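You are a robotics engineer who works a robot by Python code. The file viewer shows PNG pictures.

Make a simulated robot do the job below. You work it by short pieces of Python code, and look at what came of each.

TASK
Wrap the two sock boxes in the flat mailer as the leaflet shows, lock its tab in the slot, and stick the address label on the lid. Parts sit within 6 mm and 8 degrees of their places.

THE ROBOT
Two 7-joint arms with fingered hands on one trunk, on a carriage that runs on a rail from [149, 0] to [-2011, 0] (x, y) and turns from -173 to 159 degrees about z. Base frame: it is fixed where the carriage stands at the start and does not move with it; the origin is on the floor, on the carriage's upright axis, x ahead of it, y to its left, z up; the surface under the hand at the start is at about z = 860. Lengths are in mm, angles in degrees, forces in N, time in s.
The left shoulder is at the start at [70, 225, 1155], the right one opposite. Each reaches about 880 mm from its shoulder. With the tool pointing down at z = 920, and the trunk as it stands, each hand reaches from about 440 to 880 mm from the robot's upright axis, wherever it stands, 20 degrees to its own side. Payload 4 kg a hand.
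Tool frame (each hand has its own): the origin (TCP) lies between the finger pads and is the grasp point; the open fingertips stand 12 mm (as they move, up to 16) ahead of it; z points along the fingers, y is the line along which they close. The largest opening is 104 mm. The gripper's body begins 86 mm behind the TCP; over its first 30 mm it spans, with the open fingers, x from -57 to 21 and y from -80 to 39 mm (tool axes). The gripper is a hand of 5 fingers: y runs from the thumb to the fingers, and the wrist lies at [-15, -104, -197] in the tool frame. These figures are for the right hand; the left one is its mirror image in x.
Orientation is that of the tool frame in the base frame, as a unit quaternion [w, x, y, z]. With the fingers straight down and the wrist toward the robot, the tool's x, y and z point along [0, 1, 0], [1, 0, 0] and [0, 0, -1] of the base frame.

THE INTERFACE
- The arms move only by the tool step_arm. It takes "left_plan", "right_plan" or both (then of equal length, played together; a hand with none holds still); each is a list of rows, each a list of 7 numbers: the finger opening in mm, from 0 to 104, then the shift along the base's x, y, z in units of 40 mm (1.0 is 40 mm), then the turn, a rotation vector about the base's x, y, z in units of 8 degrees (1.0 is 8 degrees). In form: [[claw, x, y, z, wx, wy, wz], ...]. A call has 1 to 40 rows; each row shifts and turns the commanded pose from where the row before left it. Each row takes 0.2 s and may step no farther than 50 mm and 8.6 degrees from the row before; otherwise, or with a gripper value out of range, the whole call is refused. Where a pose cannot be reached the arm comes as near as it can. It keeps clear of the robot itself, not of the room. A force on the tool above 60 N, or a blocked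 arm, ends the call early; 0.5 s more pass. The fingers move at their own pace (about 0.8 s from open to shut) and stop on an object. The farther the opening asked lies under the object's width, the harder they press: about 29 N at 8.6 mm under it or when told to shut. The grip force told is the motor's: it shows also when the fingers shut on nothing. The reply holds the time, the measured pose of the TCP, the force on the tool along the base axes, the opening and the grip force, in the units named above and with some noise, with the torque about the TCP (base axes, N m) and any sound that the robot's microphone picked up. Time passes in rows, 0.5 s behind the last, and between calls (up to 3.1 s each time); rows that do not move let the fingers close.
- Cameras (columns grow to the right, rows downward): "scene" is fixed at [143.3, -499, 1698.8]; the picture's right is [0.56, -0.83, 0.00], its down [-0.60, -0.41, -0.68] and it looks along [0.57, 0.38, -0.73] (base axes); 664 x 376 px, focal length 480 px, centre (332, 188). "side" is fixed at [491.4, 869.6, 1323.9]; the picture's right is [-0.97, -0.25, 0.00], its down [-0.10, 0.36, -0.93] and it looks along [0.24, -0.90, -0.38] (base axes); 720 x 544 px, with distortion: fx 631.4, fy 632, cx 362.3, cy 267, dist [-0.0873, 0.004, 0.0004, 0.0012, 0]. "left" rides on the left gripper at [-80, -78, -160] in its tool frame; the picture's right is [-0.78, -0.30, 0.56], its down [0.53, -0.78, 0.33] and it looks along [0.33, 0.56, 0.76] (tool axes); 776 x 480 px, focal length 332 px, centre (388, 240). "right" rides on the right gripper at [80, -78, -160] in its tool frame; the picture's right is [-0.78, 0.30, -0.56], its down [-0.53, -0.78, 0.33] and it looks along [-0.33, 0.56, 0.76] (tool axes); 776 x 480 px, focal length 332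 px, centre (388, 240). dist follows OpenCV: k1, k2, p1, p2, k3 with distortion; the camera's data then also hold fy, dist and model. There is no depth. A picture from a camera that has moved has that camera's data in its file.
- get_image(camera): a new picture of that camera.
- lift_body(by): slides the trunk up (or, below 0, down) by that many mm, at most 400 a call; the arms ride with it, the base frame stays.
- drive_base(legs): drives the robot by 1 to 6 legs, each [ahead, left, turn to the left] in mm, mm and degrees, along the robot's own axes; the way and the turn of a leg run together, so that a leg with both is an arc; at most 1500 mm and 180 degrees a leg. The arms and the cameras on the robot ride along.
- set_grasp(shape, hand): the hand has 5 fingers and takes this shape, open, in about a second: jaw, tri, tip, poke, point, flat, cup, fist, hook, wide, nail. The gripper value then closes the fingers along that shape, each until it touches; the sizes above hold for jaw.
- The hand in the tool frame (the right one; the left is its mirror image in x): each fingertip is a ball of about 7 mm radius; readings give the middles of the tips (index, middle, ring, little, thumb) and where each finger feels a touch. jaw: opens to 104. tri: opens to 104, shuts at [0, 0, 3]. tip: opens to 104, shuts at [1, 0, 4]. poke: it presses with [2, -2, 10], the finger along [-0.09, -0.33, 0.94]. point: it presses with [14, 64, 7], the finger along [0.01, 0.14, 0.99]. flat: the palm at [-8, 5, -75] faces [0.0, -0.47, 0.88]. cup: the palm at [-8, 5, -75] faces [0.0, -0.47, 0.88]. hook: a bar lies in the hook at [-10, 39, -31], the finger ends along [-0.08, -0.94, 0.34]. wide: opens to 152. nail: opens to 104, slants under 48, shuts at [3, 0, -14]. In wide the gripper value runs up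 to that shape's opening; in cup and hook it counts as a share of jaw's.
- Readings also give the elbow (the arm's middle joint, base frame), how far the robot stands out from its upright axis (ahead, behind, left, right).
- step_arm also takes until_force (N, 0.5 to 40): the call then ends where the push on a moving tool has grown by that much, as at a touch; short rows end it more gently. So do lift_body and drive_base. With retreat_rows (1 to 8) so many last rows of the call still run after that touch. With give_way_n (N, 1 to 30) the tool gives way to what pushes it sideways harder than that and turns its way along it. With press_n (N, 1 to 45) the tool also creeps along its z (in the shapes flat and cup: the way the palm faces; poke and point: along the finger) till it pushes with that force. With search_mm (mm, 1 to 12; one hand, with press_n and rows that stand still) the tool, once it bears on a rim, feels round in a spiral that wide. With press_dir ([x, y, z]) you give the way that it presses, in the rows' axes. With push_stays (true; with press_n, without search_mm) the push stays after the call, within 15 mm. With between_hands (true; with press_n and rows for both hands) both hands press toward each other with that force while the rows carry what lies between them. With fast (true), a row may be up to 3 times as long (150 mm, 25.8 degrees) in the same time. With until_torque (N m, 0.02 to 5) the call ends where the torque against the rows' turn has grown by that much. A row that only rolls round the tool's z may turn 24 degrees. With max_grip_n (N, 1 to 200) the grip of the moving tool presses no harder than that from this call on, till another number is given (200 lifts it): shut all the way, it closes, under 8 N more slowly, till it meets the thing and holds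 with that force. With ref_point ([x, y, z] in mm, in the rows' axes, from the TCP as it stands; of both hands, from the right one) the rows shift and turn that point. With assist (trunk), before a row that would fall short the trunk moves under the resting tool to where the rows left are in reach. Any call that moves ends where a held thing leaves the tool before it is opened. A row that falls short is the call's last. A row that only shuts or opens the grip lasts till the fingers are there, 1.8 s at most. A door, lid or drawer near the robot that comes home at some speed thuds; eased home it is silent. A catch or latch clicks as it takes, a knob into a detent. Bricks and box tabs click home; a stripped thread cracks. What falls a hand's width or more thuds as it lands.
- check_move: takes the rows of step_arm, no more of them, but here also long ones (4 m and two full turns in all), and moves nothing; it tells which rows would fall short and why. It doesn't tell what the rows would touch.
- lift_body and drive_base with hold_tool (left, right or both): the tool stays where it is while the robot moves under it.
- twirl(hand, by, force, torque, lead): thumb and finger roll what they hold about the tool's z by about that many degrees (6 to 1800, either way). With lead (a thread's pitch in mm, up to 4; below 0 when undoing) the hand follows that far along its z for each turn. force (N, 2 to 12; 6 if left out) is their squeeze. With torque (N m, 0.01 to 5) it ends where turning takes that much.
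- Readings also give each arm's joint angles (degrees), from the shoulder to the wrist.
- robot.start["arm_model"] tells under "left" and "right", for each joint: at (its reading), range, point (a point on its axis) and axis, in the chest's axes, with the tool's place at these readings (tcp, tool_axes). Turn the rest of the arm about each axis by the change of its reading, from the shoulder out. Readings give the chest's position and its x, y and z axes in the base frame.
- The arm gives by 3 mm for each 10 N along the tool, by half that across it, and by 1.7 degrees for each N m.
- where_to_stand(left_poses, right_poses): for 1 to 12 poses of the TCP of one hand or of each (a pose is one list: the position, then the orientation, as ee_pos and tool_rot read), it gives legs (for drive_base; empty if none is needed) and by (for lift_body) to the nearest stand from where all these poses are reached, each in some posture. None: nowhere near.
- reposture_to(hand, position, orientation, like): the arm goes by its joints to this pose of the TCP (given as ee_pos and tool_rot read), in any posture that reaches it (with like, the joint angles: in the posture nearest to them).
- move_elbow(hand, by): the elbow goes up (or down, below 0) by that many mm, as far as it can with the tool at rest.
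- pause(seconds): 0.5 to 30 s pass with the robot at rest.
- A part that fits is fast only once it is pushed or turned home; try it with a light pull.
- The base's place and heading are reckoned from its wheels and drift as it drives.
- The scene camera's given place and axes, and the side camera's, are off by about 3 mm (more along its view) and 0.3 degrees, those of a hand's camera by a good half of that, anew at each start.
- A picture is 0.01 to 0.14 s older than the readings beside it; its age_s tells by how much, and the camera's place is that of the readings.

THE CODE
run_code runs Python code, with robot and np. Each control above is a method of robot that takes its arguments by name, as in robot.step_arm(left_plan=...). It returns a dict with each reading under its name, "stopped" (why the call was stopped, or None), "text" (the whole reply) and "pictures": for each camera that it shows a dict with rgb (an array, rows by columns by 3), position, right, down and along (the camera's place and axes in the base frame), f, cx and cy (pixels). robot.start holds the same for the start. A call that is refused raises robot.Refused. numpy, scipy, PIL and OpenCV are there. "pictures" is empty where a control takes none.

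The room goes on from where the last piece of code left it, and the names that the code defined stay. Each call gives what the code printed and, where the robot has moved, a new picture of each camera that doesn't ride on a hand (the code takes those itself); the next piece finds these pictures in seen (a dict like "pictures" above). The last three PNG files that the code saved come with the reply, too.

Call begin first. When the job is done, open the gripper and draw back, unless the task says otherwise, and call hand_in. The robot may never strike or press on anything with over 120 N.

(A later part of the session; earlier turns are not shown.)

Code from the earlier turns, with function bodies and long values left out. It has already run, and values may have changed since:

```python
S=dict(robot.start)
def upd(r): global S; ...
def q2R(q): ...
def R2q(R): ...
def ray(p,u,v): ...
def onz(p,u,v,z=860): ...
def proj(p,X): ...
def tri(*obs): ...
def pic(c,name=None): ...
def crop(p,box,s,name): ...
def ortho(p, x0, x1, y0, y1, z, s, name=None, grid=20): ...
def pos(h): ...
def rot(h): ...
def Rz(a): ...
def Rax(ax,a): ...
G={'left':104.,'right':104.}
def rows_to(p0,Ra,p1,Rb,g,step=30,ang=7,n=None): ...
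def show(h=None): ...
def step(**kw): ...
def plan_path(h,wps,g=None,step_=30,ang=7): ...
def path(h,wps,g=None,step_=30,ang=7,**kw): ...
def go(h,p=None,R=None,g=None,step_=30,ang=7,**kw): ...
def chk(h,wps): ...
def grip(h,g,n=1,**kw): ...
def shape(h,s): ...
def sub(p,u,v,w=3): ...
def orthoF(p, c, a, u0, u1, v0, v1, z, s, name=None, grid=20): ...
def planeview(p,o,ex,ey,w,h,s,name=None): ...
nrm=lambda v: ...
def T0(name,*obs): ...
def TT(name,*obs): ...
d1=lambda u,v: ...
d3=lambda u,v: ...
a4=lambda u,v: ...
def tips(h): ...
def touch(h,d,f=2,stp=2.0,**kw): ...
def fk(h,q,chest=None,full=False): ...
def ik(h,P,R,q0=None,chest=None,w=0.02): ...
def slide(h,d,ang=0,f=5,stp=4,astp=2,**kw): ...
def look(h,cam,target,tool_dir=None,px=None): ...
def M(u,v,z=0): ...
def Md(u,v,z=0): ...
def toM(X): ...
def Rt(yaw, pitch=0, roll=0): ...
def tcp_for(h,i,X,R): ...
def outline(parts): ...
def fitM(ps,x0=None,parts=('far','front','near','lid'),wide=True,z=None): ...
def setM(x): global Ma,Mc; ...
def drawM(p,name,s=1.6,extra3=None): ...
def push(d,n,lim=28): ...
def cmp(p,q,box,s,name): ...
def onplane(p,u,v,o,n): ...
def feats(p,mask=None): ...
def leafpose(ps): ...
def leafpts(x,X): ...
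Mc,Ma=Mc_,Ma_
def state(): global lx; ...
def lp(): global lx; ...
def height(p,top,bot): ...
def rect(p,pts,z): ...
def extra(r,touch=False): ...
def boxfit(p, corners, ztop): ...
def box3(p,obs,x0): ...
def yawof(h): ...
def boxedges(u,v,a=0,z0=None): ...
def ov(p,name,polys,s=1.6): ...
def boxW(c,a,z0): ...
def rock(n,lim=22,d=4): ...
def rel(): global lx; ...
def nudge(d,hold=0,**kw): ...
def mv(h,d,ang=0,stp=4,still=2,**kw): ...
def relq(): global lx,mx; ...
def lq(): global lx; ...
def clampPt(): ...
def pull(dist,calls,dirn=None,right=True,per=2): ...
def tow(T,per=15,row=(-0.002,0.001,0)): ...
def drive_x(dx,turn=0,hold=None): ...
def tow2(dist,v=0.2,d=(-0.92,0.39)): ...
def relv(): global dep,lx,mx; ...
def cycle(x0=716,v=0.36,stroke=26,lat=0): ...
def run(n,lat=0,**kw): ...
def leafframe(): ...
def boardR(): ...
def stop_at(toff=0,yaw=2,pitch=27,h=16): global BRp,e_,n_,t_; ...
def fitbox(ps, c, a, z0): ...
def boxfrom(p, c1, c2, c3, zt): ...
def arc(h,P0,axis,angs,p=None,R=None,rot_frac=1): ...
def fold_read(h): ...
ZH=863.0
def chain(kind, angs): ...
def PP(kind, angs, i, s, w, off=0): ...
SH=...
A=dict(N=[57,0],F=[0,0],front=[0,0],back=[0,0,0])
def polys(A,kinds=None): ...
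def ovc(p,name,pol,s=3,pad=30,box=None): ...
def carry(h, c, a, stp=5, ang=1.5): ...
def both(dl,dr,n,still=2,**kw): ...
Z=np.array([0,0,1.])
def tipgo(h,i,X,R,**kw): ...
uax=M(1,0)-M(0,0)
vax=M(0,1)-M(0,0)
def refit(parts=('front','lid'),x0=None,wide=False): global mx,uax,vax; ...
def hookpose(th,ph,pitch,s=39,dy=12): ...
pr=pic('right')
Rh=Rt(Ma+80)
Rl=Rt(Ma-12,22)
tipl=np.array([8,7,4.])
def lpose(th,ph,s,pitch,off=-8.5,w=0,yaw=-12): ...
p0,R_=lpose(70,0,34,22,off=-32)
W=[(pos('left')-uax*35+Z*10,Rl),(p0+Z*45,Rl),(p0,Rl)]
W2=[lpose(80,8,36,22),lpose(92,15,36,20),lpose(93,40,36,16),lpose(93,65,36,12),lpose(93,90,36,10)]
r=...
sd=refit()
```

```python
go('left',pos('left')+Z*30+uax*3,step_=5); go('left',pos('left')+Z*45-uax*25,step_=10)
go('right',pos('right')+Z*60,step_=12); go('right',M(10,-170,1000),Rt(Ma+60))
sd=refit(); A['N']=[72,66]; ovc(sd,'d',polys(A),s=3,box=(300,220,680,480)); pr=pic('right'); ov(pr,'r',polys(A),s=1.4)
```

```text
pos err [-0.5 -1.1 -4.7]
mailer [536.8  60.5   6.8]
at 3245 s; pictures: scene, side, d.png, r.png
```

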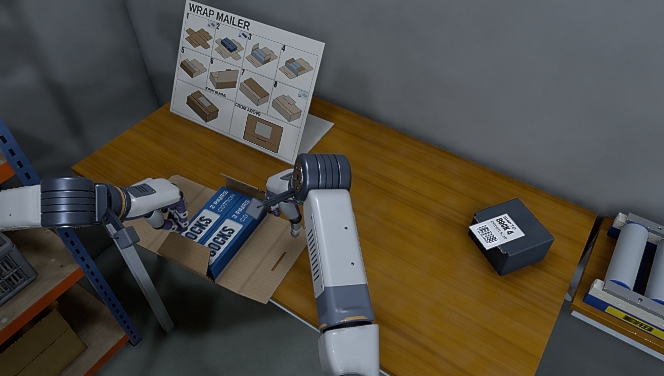

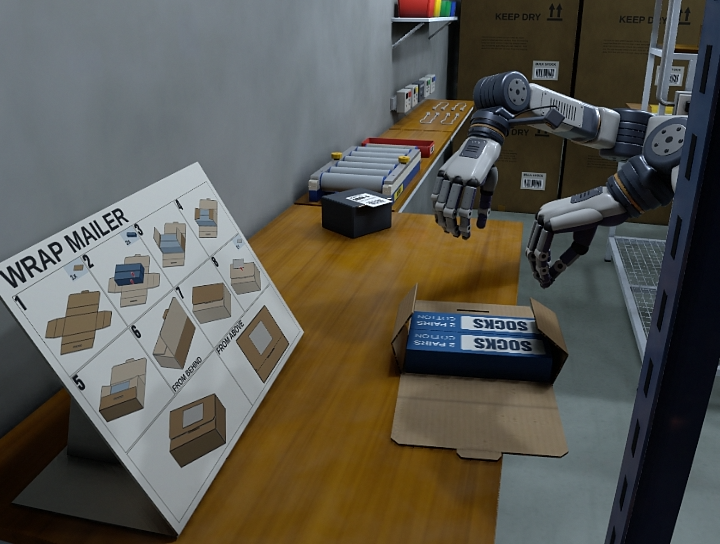

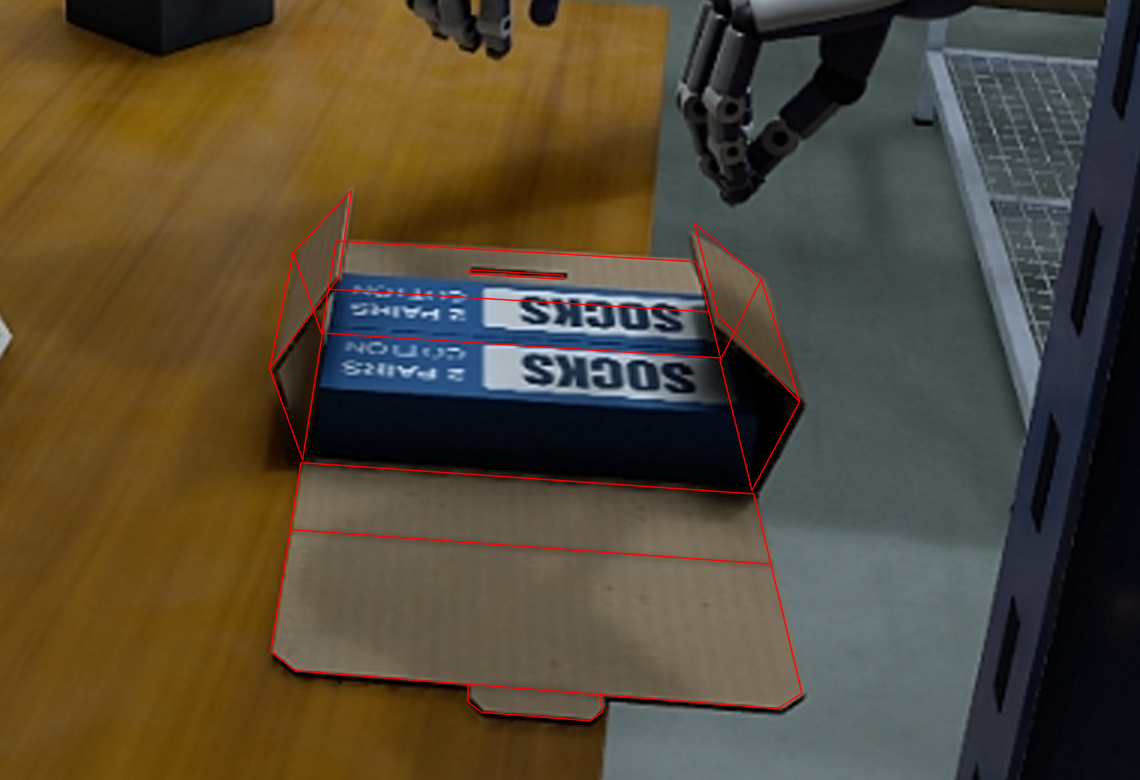

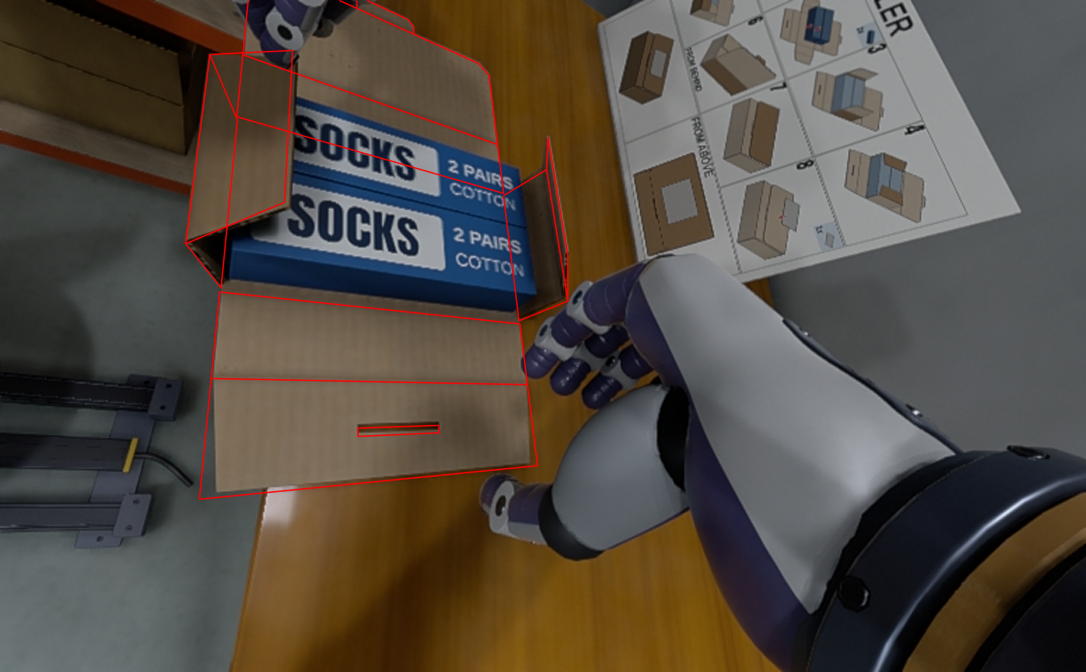

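```python
Rw=Rt(Ma,12)
go('left',M(0,18,1010),Rw,step_=20)
shape('left','wide'); G['left']=152
tt_={}
for g in (116,134,152):
    grip('left',g,4); tt_[g]=np.array(S['left_fingertips']); print(g,tt_[g].tolist())
sd=pic('side'); crop(sd,(300,150,680,480),3,'d'); print(S['left_elbow'])
```

```text
116 [[-6.8, 65.6, -1.2], [10.7, 65.6, 0.8], [26.6, 66.6, -4.4], [42.6, 63.3, -23.7], [0.2, -65.0, -1.9]]
134 [[-5.5, 73.7, -7.7], [11.1, 73.8, -5.9], [26.9, 75.0, -9.0], [43.4, 71.2, -30.4], [0.3, -75.3, -7.0]]
152 [[-6.0, 81.9, -15.0], [11.3, 82.4, -14.5], [27.6, 84.8, -16.9], [45.5, 77.3, -38.1], [0.6, -83.9, -16.1]]
[215.4, 323.3, 1074.9]
at 3252 s; pictures: scene, side, d.png
```

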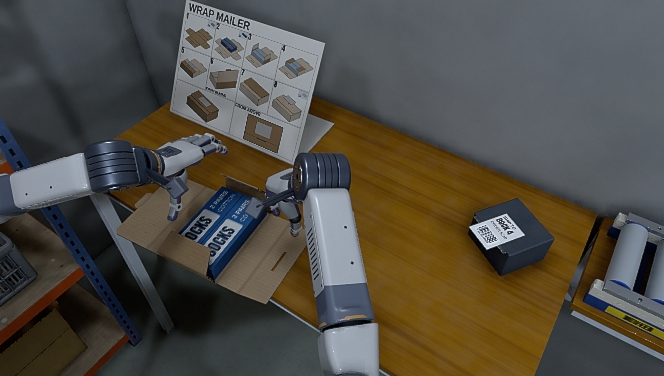

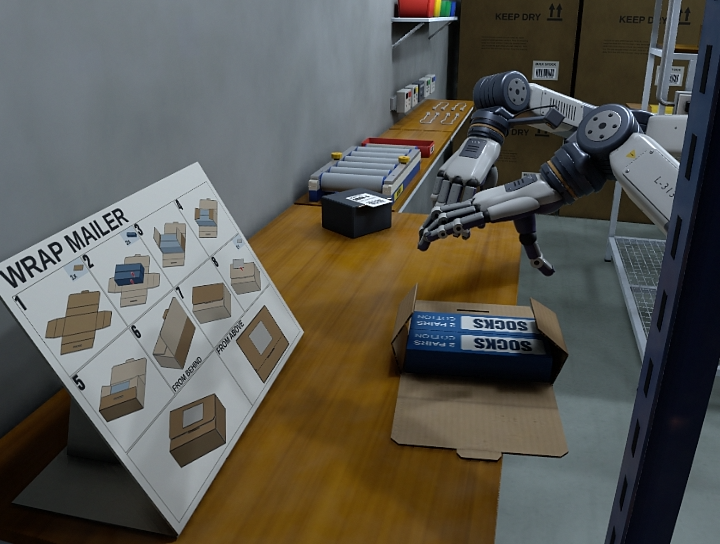

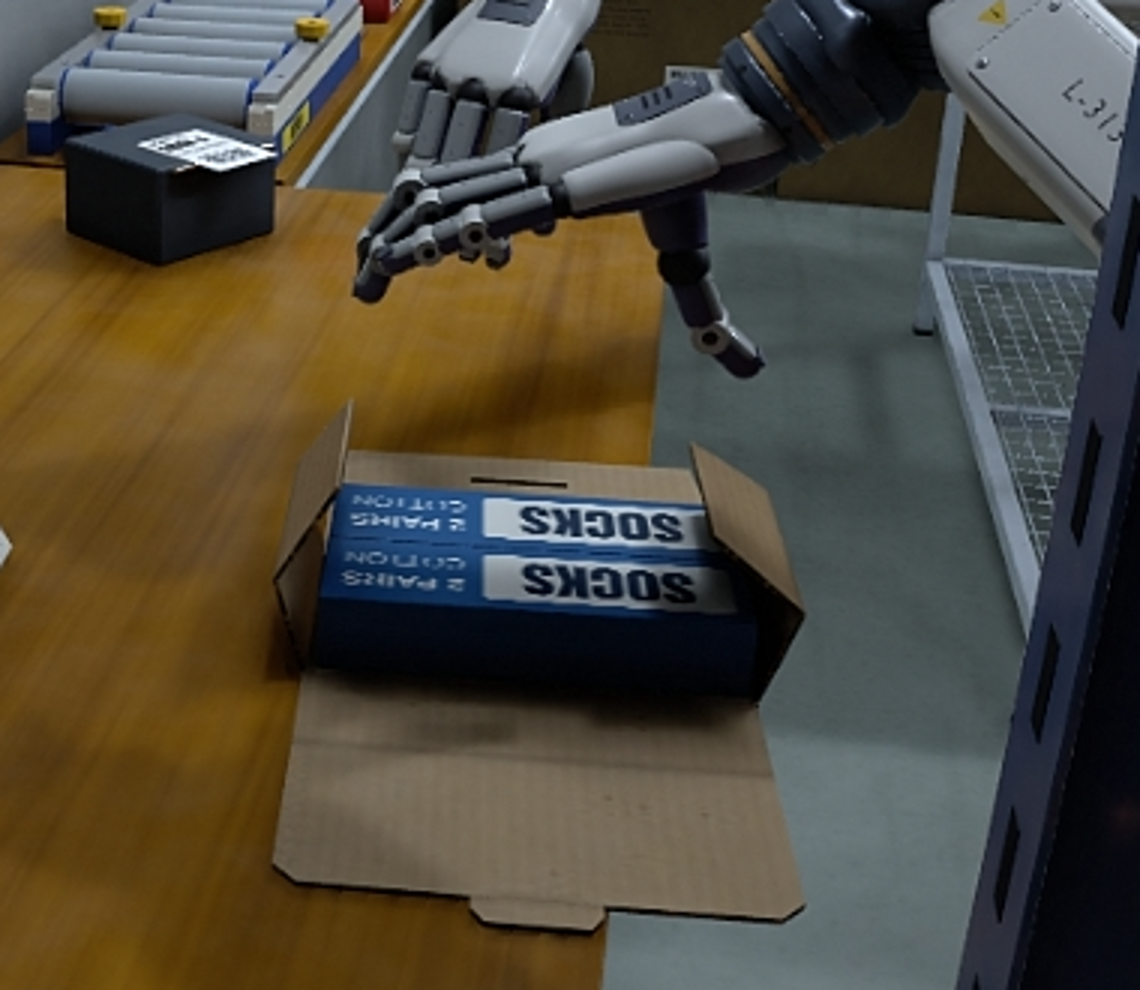

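```python
def thumbpose(u,z,pitch,g=152,v=18):
    R=Rt(Ma,pitch); return (M(u,v,ZH+z)-R@tt_[g][4],R,g)
path('left',[thumbpose(-90,105,14)],step_=12)
path('left',[thumbpose(-86,82,14),thumbpose(-68,69,14)],step_=4)
print(S['left_wrist_force'],np.round([toM(t)-[0,0,ZH] for t in tips('left')],1))
sd=refit(); A['N']=[88,76]; ovc(sd,'d',polys(A),s=3,box=(300,200,680,480)); pic('right','r')
```

```text
[0.6, 0.1, 0.2] [[ 92.9  12.  108. ]
 [ 93.5  29.3 107.6]
 [ 95.2  45.6 110.5]
 [ 82.7  63.5 129.1]
 [-66.6  17.8  67.7]]
mailer [536.8  60.5   6.8]
at 3257 s; pictures: scene, side, d.png, r.png
```

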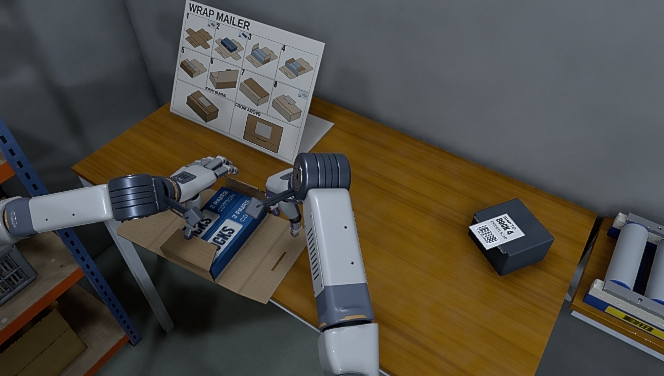

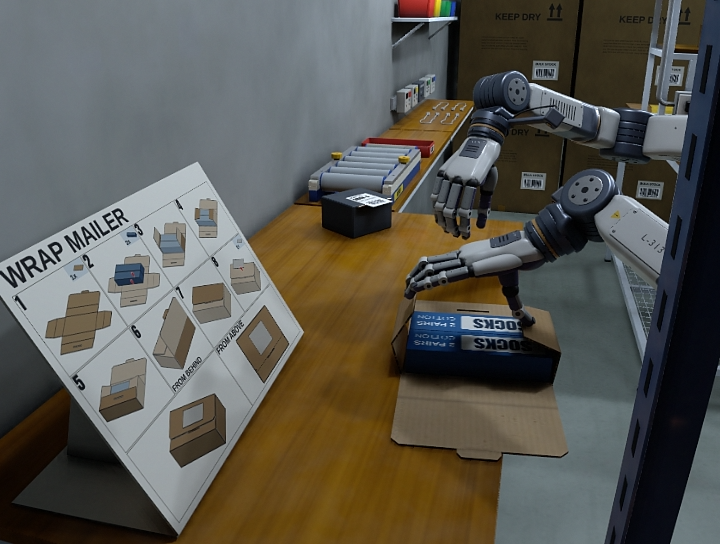

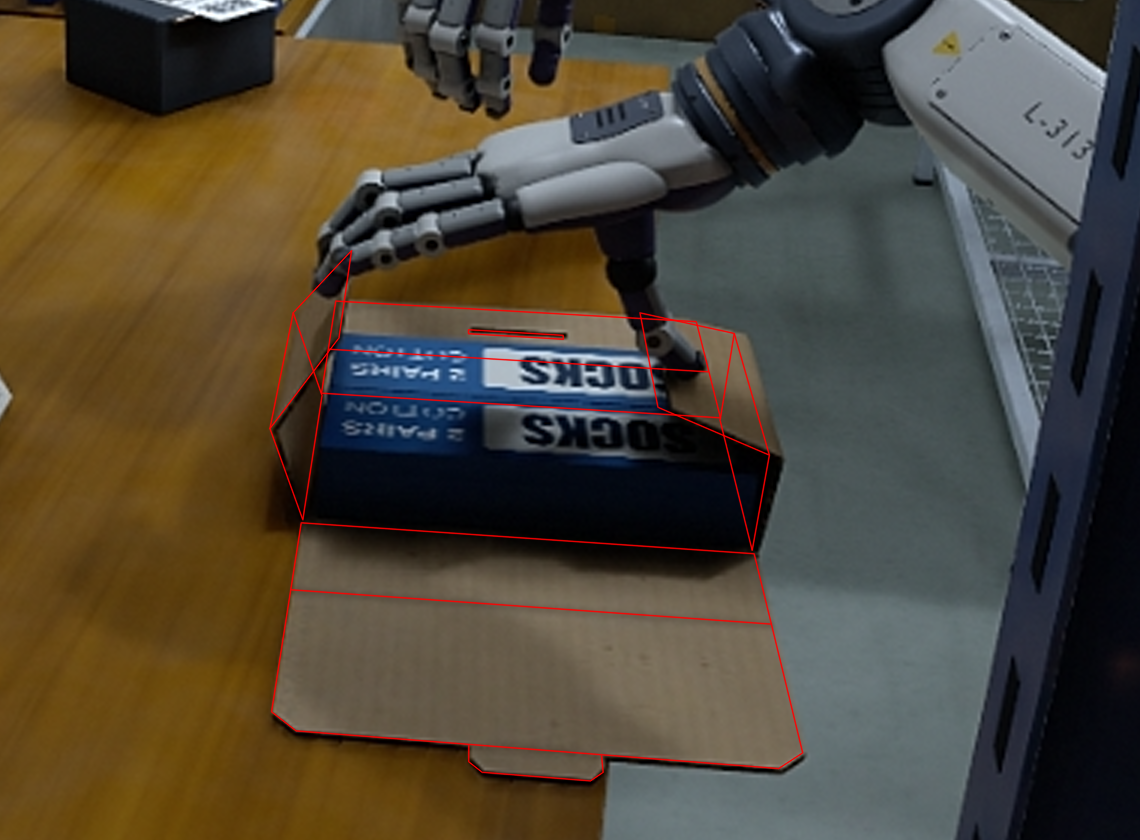

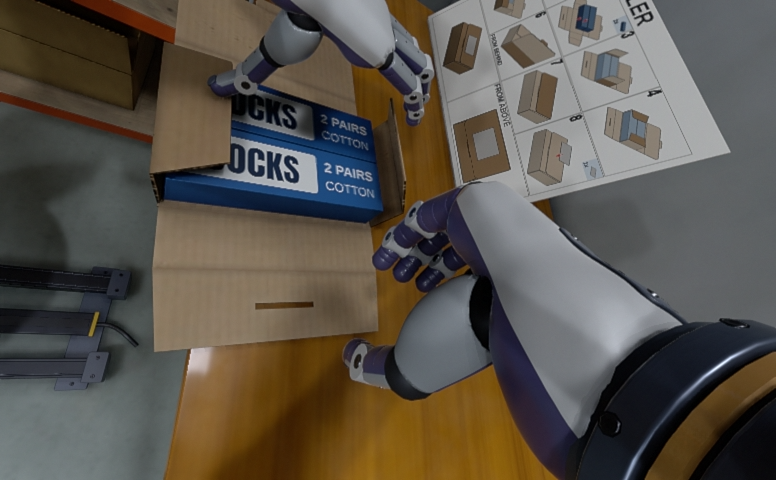

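```python
path('left',[thumbpose(-65,65,10),thumbpose(-66,63,4)],step_=4,ang=1.5)
print(S['left_wrist_force'],np.round([toM(t)-[0,0,ZH] for t in tips('left')],1))
sd=pic('side'); crop(sd,(360,230,600,420),4,'d0')
path('left',[thumbpose(-68,61,2,134),thumbpose(-66,58,0.3,116)],step_=3,ang=1)
grip('left',116,3)
print(S['left_mean force'],np.round([toM(t)-[0,0,ZH] for t in tips('left')],1))
sd=refit(); A['N']=[90,90]; A['F']=[90,90]; ovc(sd,'d',polys(A),s=3,box=(300,200,680,480)); pic('right','r')
```

```text
[0.4, 0.9, 1.2] [[102.7  11.1  74.7]
 [102.3  26.8  73.1]
 [103.8  44.1  76.9]
 [ 94.9  62.   97.6]
 [-64.7  17.   63.3]]
   > stopped in row 3 (left hand): the held thing left the tool; the commanded pose is now the measured one
[1.03, 0.27, 3.04] [[ 61.6  12.5  57.7]
 [ 62.8  29.6  56.5]
 [ 61.8  46.8  59.2]
 [ 58.   61.4  79.4]
 [-68.7  17.9  57. ]]
mailer [536.8  60.7   7.1]
at 3262 s; pictures: scene, side, d0.png, d.png, r.png
```

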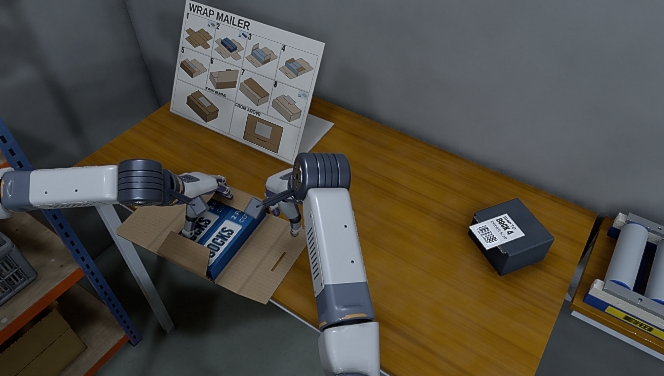

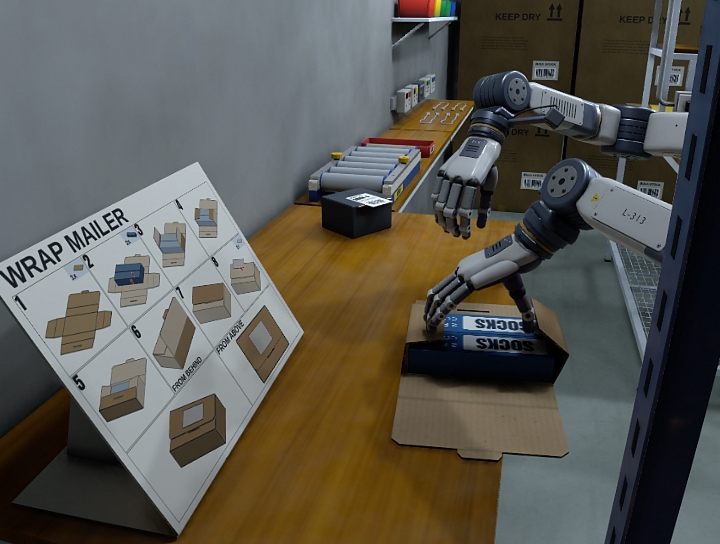

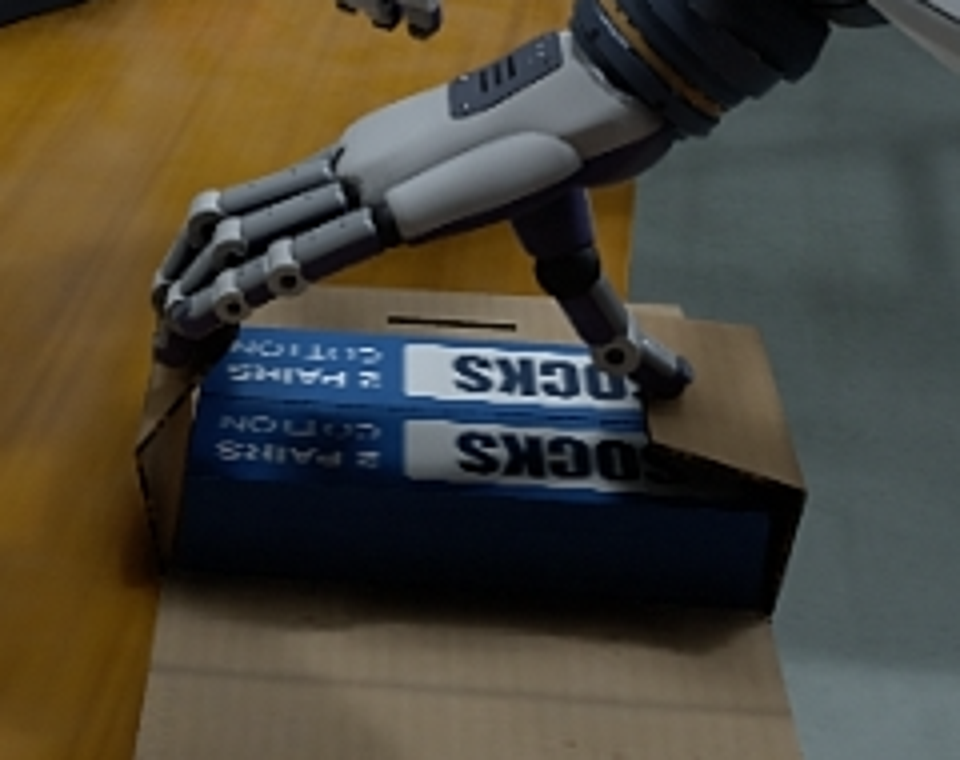

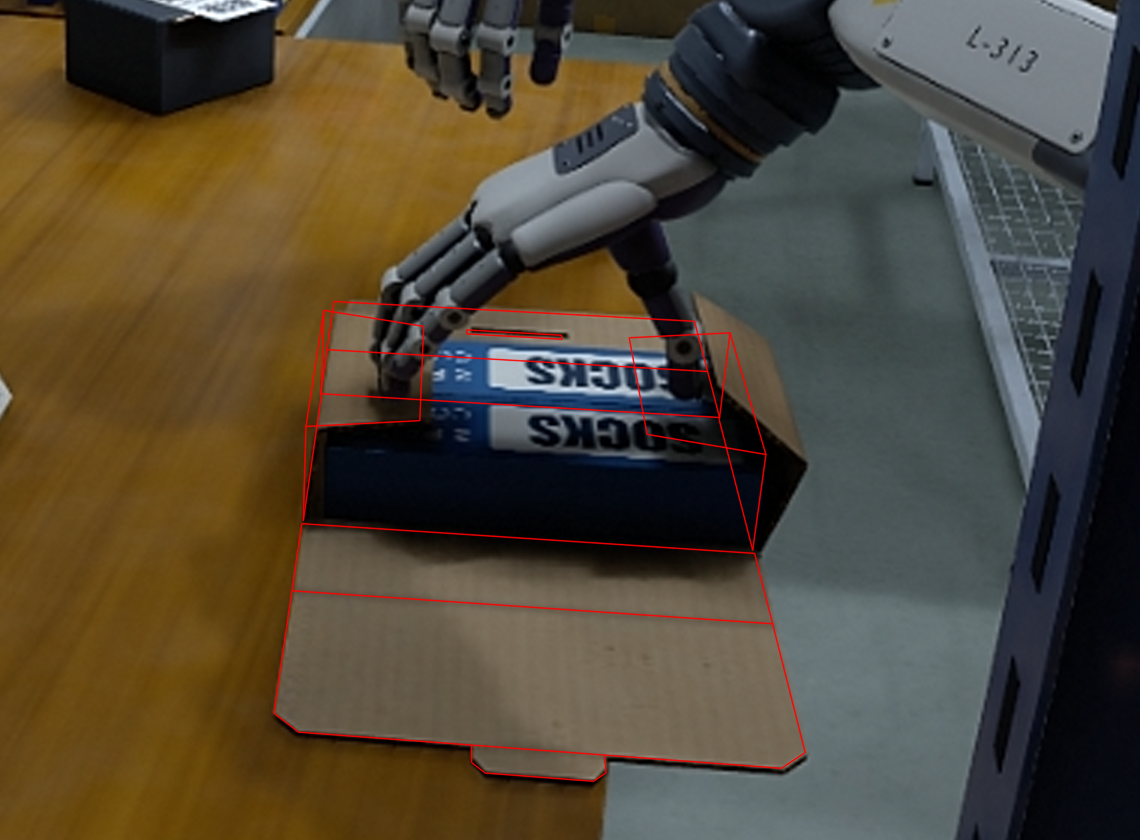

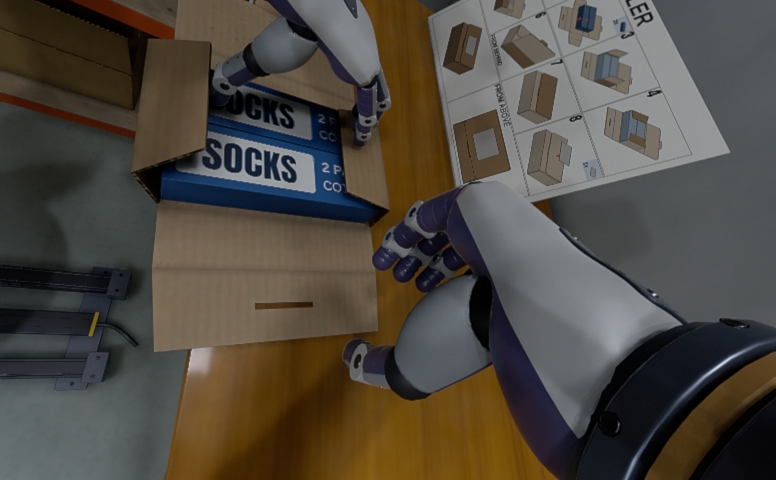

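```python
def tipsw(g):
    gs=[116,134,152]; return np.array([[np.interp(g,gs,[tt_[k_][i][j] for k_ in gs]) for j in range(3)] for i in range(5)])
def fingerpose(u,z,pitch,g,v=29):
    R=Rt(Ma,pitch); return (M(u,v,ZH+z)-R@tipsw(g)[1],R,g)
def ltips(): return np.round([toM(t)-[0,0,ZH] for t in tips('left')],1)[[1,4]].tolist()
path('left',[fingerpose(66,57,-18,116)],step_=5,ang=3); print(ltips())
for g in (124,132,140,146,152):
    path('left',[fingerpose(68,57,-17,g)],step_=8,ang=3)
print(ltips())
path('left',[fingerpose(68,57,-5,152)],step_=3,ang=1.5); print(ltips(),S['left_wrist_force'])
for u,pt,g in [(74,-3,152),(76,-2,146),(75,-1,140),(74,0,134)]:
    path('left',[fingerpose(u,57,pt,g)],step_=3,ang=1.5); print(ltips(),S['left_wrist_force'])
sd=refit(); ovc(sd,'d',polys(A),s=3,box=(300,200,680,480)); pic('right','r')
```

```text
[[67.2, 29.5, 57.8], [-54.7, 18.2, 100.9]]
[[69.9, 30.2, 57.0], [-91.3, 17.8, 107.4]]
[[69.6, 27.1, 55.8], [-97.4, 16.3, 72.2]] [0.8, 0.1, 2.5]
[[74.8, 28.6, 58.0], [-92.8, 18.8, 68.4]] [-0.5, -1.8, 4.0]
[[73.8, 29.2, 54.3], [-71.4, 17.8, 55.3]] [-1.4, -0.7, 4.5]
[[71.7, 28.1, 55.9], [-72.2, 17.8, 54.8]] [-0.6, 0.0, 3.5]
[[75.6, 29.1, 57.5], [-66.0, 17.8, 56.0]] [0.0, -0.2, 2.5]
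mailer [539.   60.9   7.9]
at 3274 s; pictures: scene, side, d.png, r.png
```

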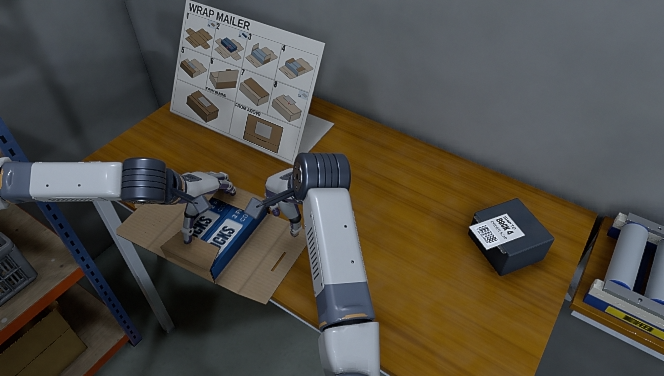

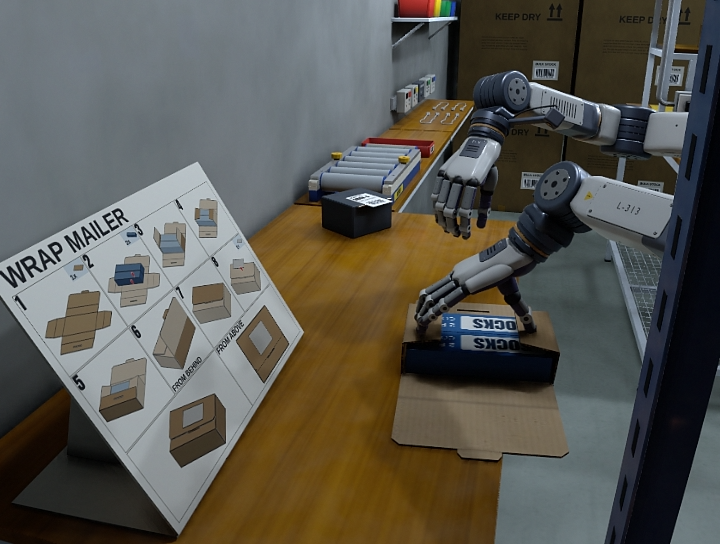

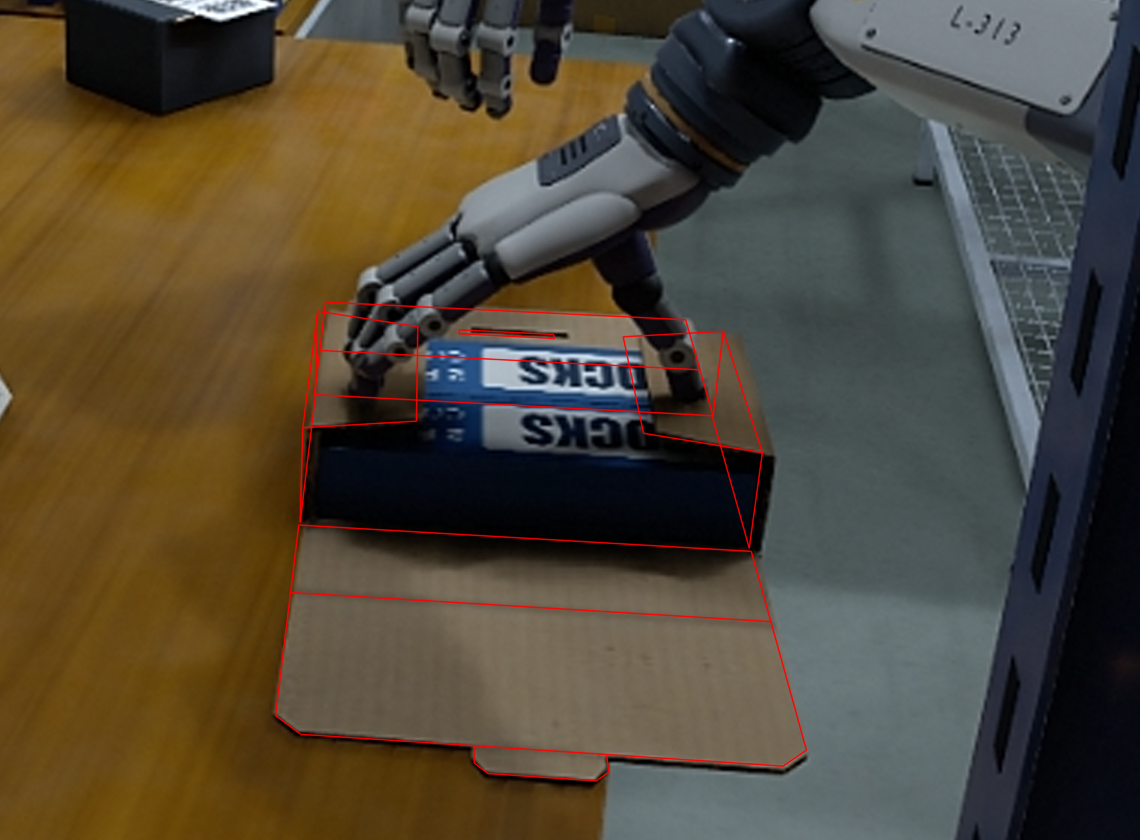

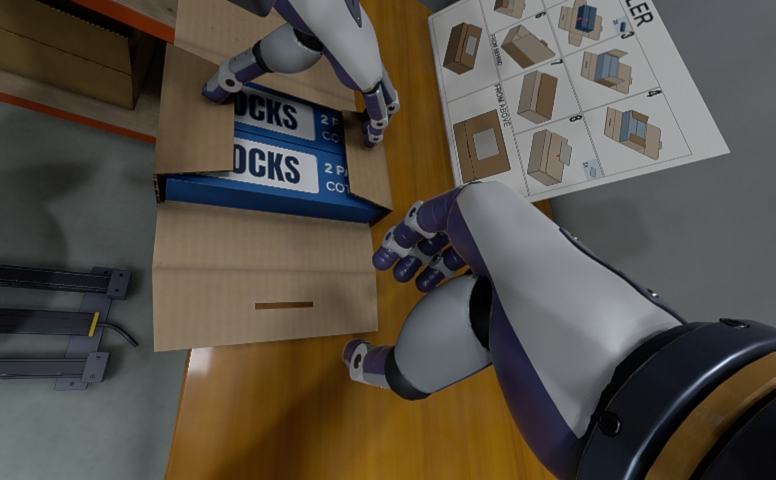

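```python
mx=np.array([536.8,60.6,6.9]); setM(mx); uax=M(1,0)-M(0,0); vax=M(0,1)-M(0,0)
SH['front'][1]=[(0,-101.5),(62,-95.5),(62,95.5),(0,101.5)]
thR=np.array([0,-60,2.])
def rthumb(X,roll=55,pitch=80,yaw=8):
    R=Rax(uax,roll)@Rt(Ma+yaw,pitch); return (np.array(X)-R@thR,R)
def fthumb(th,ph,s,u,**k): return rthumb(PP('front',[th,ph],1,s,u,off=-9.5),**k)
Wa=[(np.array([470,-230,1010.]),Rt(35,35)),(np.array([400,-200,930.]),Rax(uax,20)@Rt(20,70)),rthumb(M(-135,-150,ZH-16))]
Wb=[rthumb(M(-89,-150,ZH-16)),fthumb(10,5,40,-88),fthumb(25,10,44,-78),fthumb(50,12,45,-75),fthumb(75,12,45,-75),fthumb(92,15,44,-75),fthumb(92,50,42,-75),fthumb(92,88,40,-75)]
r=robot.check_move(right_plan=plan_path('right',Wa+Wb,104,100,20)[:40]); print(r['text'][:400])
```

```text
every row is in reach
right fingertips at the last pose, as now bent (base frame): [[489.0, -34.0, 980.0], [493.0, -44.0, 967.0], [492.0, -54.0, 954.0], [485.0, -68.0, 942.0], [474.0, 8.0, 940.0]]
at 3274 s; pictures: scene, side
```

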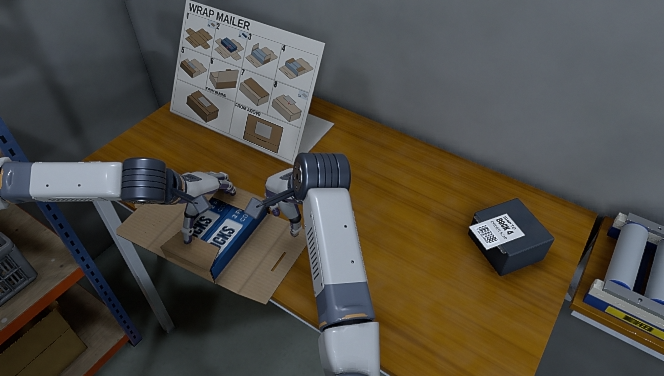

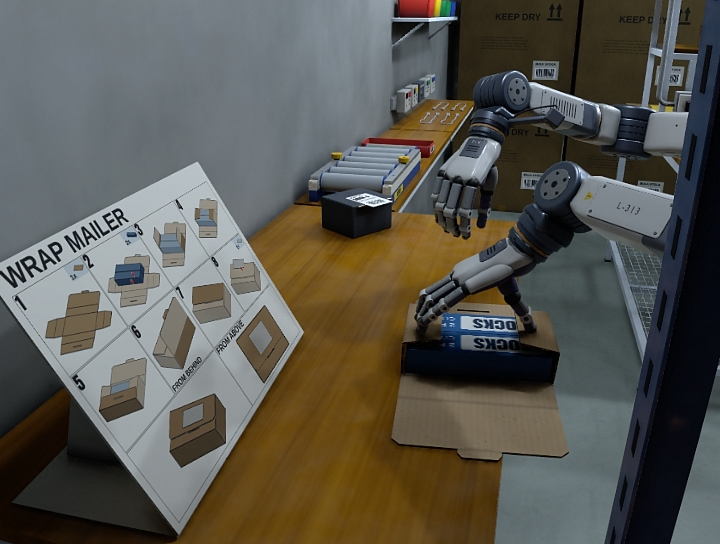

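```python
Wa[-1]=rthumb(M(-130,-145,ZH-17),roll=45)
path('right',Wa,g=104,step_=25,ang=6); show('right'); print(np.round([toM(t)-[0,0,ZH] for t in tips('right')],1))
pr=pic('right'); ov(pr,'r',polys(A,['front','N'])+[[tips('right')[4],M(-89,-145,ZH-17)]],s=1.5)
```

```text
right pos [ 439.3 -139.7  887.3] F [-0.1, 0.2, 0.1] T [0.0, 0.0, 0.02] gap 104.0 gf 0.0 J [25.3, 58.1, -86.8, 114.0, 104.7, 108.7, -15.7]
[[-108.6 -222.6   70. ]
 [-105.2 -233.8   58.1]
 [-105.2 -246.5   48. ]
 [-123.6 -260.    34.9]
 [-129.4 -145.6  -18.2]]
at 3279 s; pictures: scene, side, r.png
```

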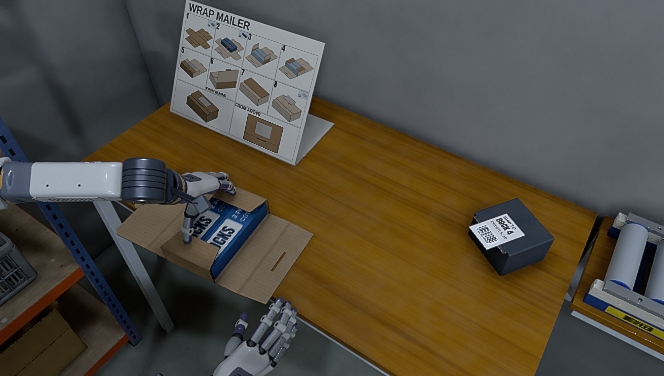

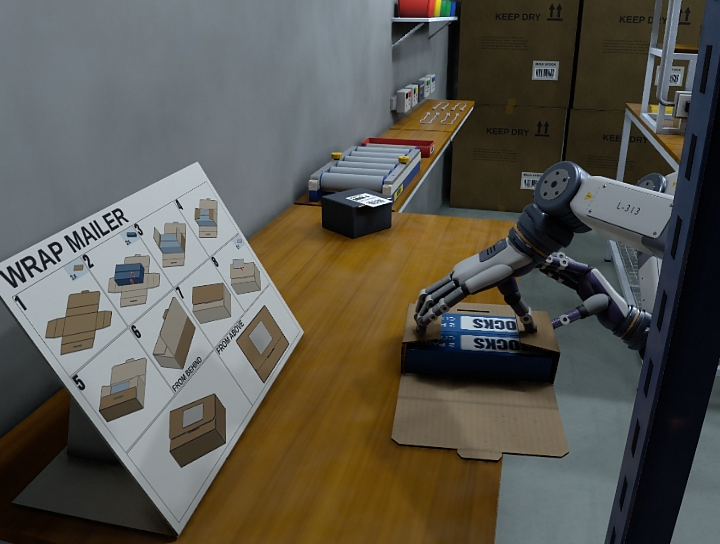

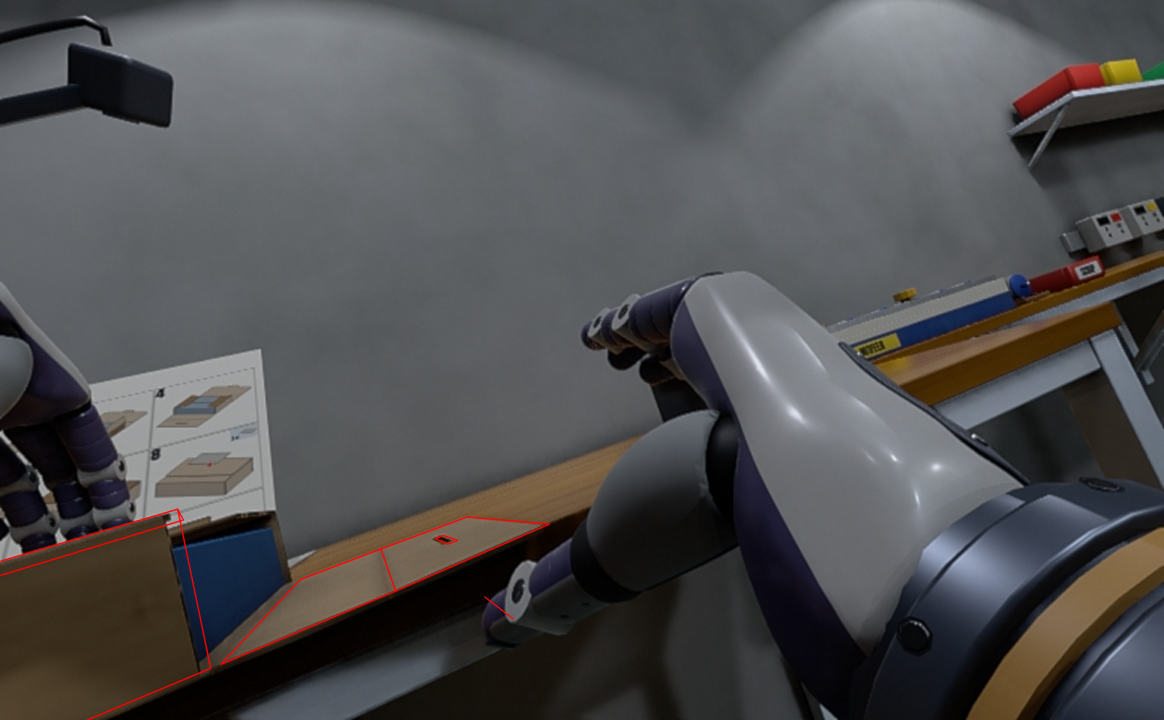

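```python
touch('right',uax*41,f=2.5,stp=3); print(toM(tips('right')[4])-[0,0,ZH])
for a,kw in [((4,2,34,-89),dict(roll=45)),((14,6,38,-87),dict(roll=46)),((28,10,42,-78),dict(roll=48)),((50,12,44,-74),dict(roll=52))]:
    r=path('right',[fthumb(*a,**kw)],step_=4,ang=2); print(a,S['right_wrist_force'],S['left_wrist_force'])
    if r['stopped'] or np.linalg.norm(S['right_wrist_force'])>6: break
A['front']=[50,12]; pr=pic('right'); ov(pr,'r',polys(A,['front']),s=1.5)
```

```text
touch: None [ 478.9 -132.8  888.6] F [0.3, 0.3, 0.2]
[ -89.4 -143.6  -17. ]
(4, 2, 34, -89) [-0.3, 0.7, -1.6] [1.3, -0.7, 3.1]
(14, 6, 38, -87) [-1.4, 1.5, -1.7] [0.4, 0.0, 3.2]
(28, 10, 42, -78) [-1.4, -1.4, -1.0] [0.9, 1.6, 5.1]
(50, 12, 44, -74) [-1.8, -2.8, -2.8] [-0.5, 2.5, 4.2]
at 3290 s; pictures: scene, side, r.png
```

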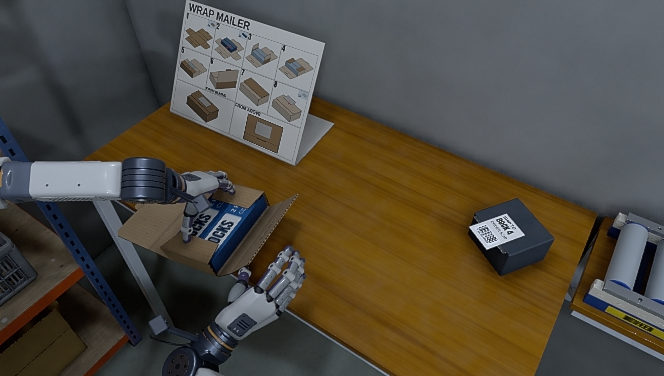

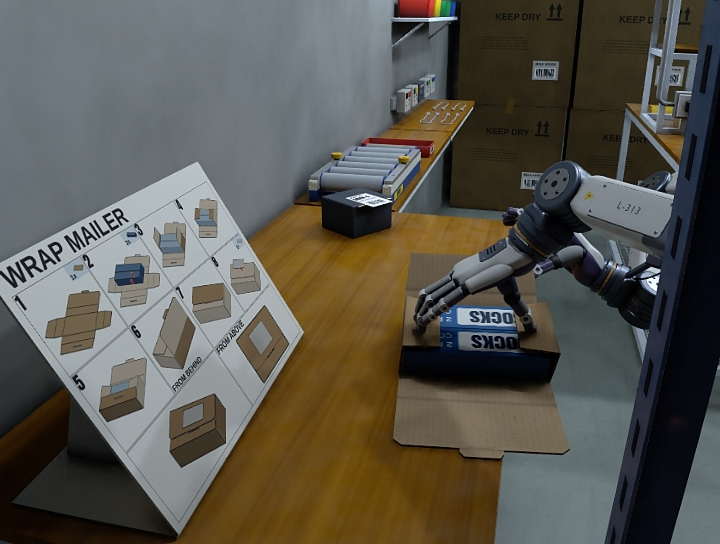

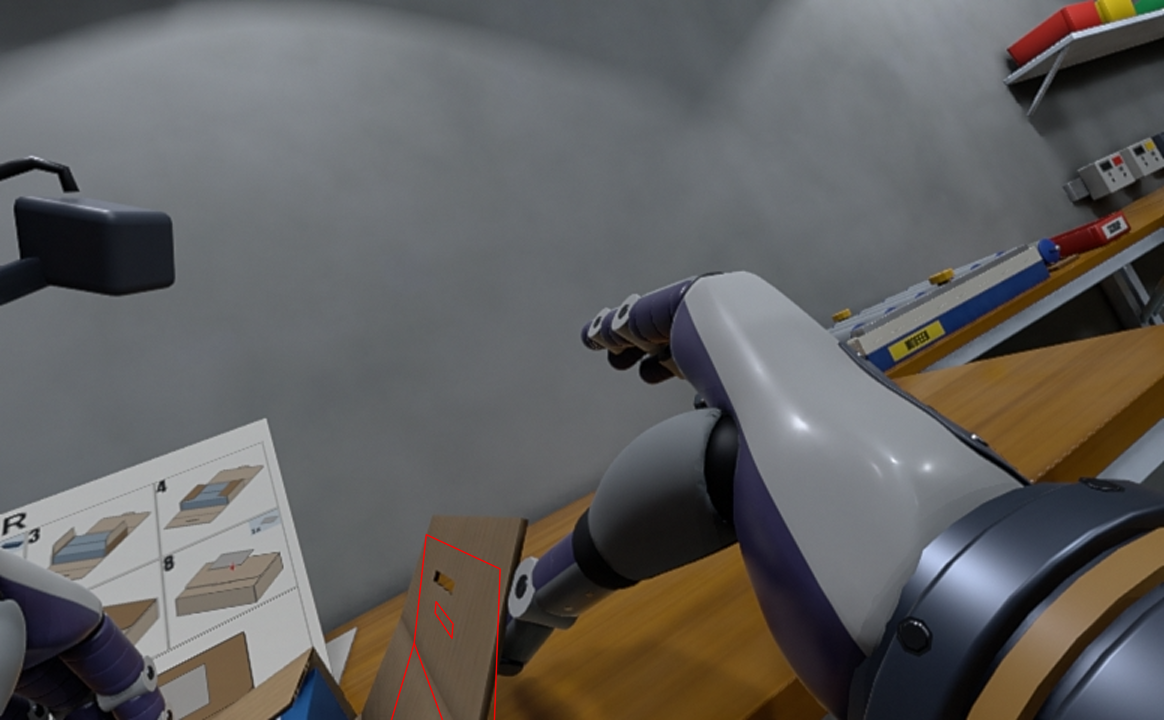

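```python
mv('left',-Z*4,stp=1,still=1)
for a,kw in [((64,13,42,-74),dict(roll=55)),((78,14,40,-74),dict(roll=55)),((90,18,40,-74),dict(roll=55))]:
    r=path('right',[fthumb(*a,**kw)],step_=4,ang=2); print(a,S['right_wrist_force'],S['left_wrist_force'])
    if r['stopped'] or np.linalg.norm(S['right_wrist_force'])>7: break
A['front']=[90,18]; pr=pic('right'); ov(pr,'r',polys(A,['front']),s=1.5); sd=pic('side'); ovc(sd,'d',polys(A),s=3,box=(300,200,680,480)); pic('left','l')
```

```text
[537.1  80.1 914. ] [1.03, 0.27, 3.04] [0.11, -0.31, 0.09]
(64, 13, 42, -74) [0.0, -2.6, -1.9] [-1.1, 1.5, 5.3]
(78, 14, 40, -74) [-0.2, -2.9, -0.2] [-1.1, 1.2, 3.0]
(90, 18, 40, -74) [-1.0, -2.7, -0.6] [0.1, 2.1, 2.8]
at 3296 s; pictures: scene, side, r.png, d.png, l.png
```

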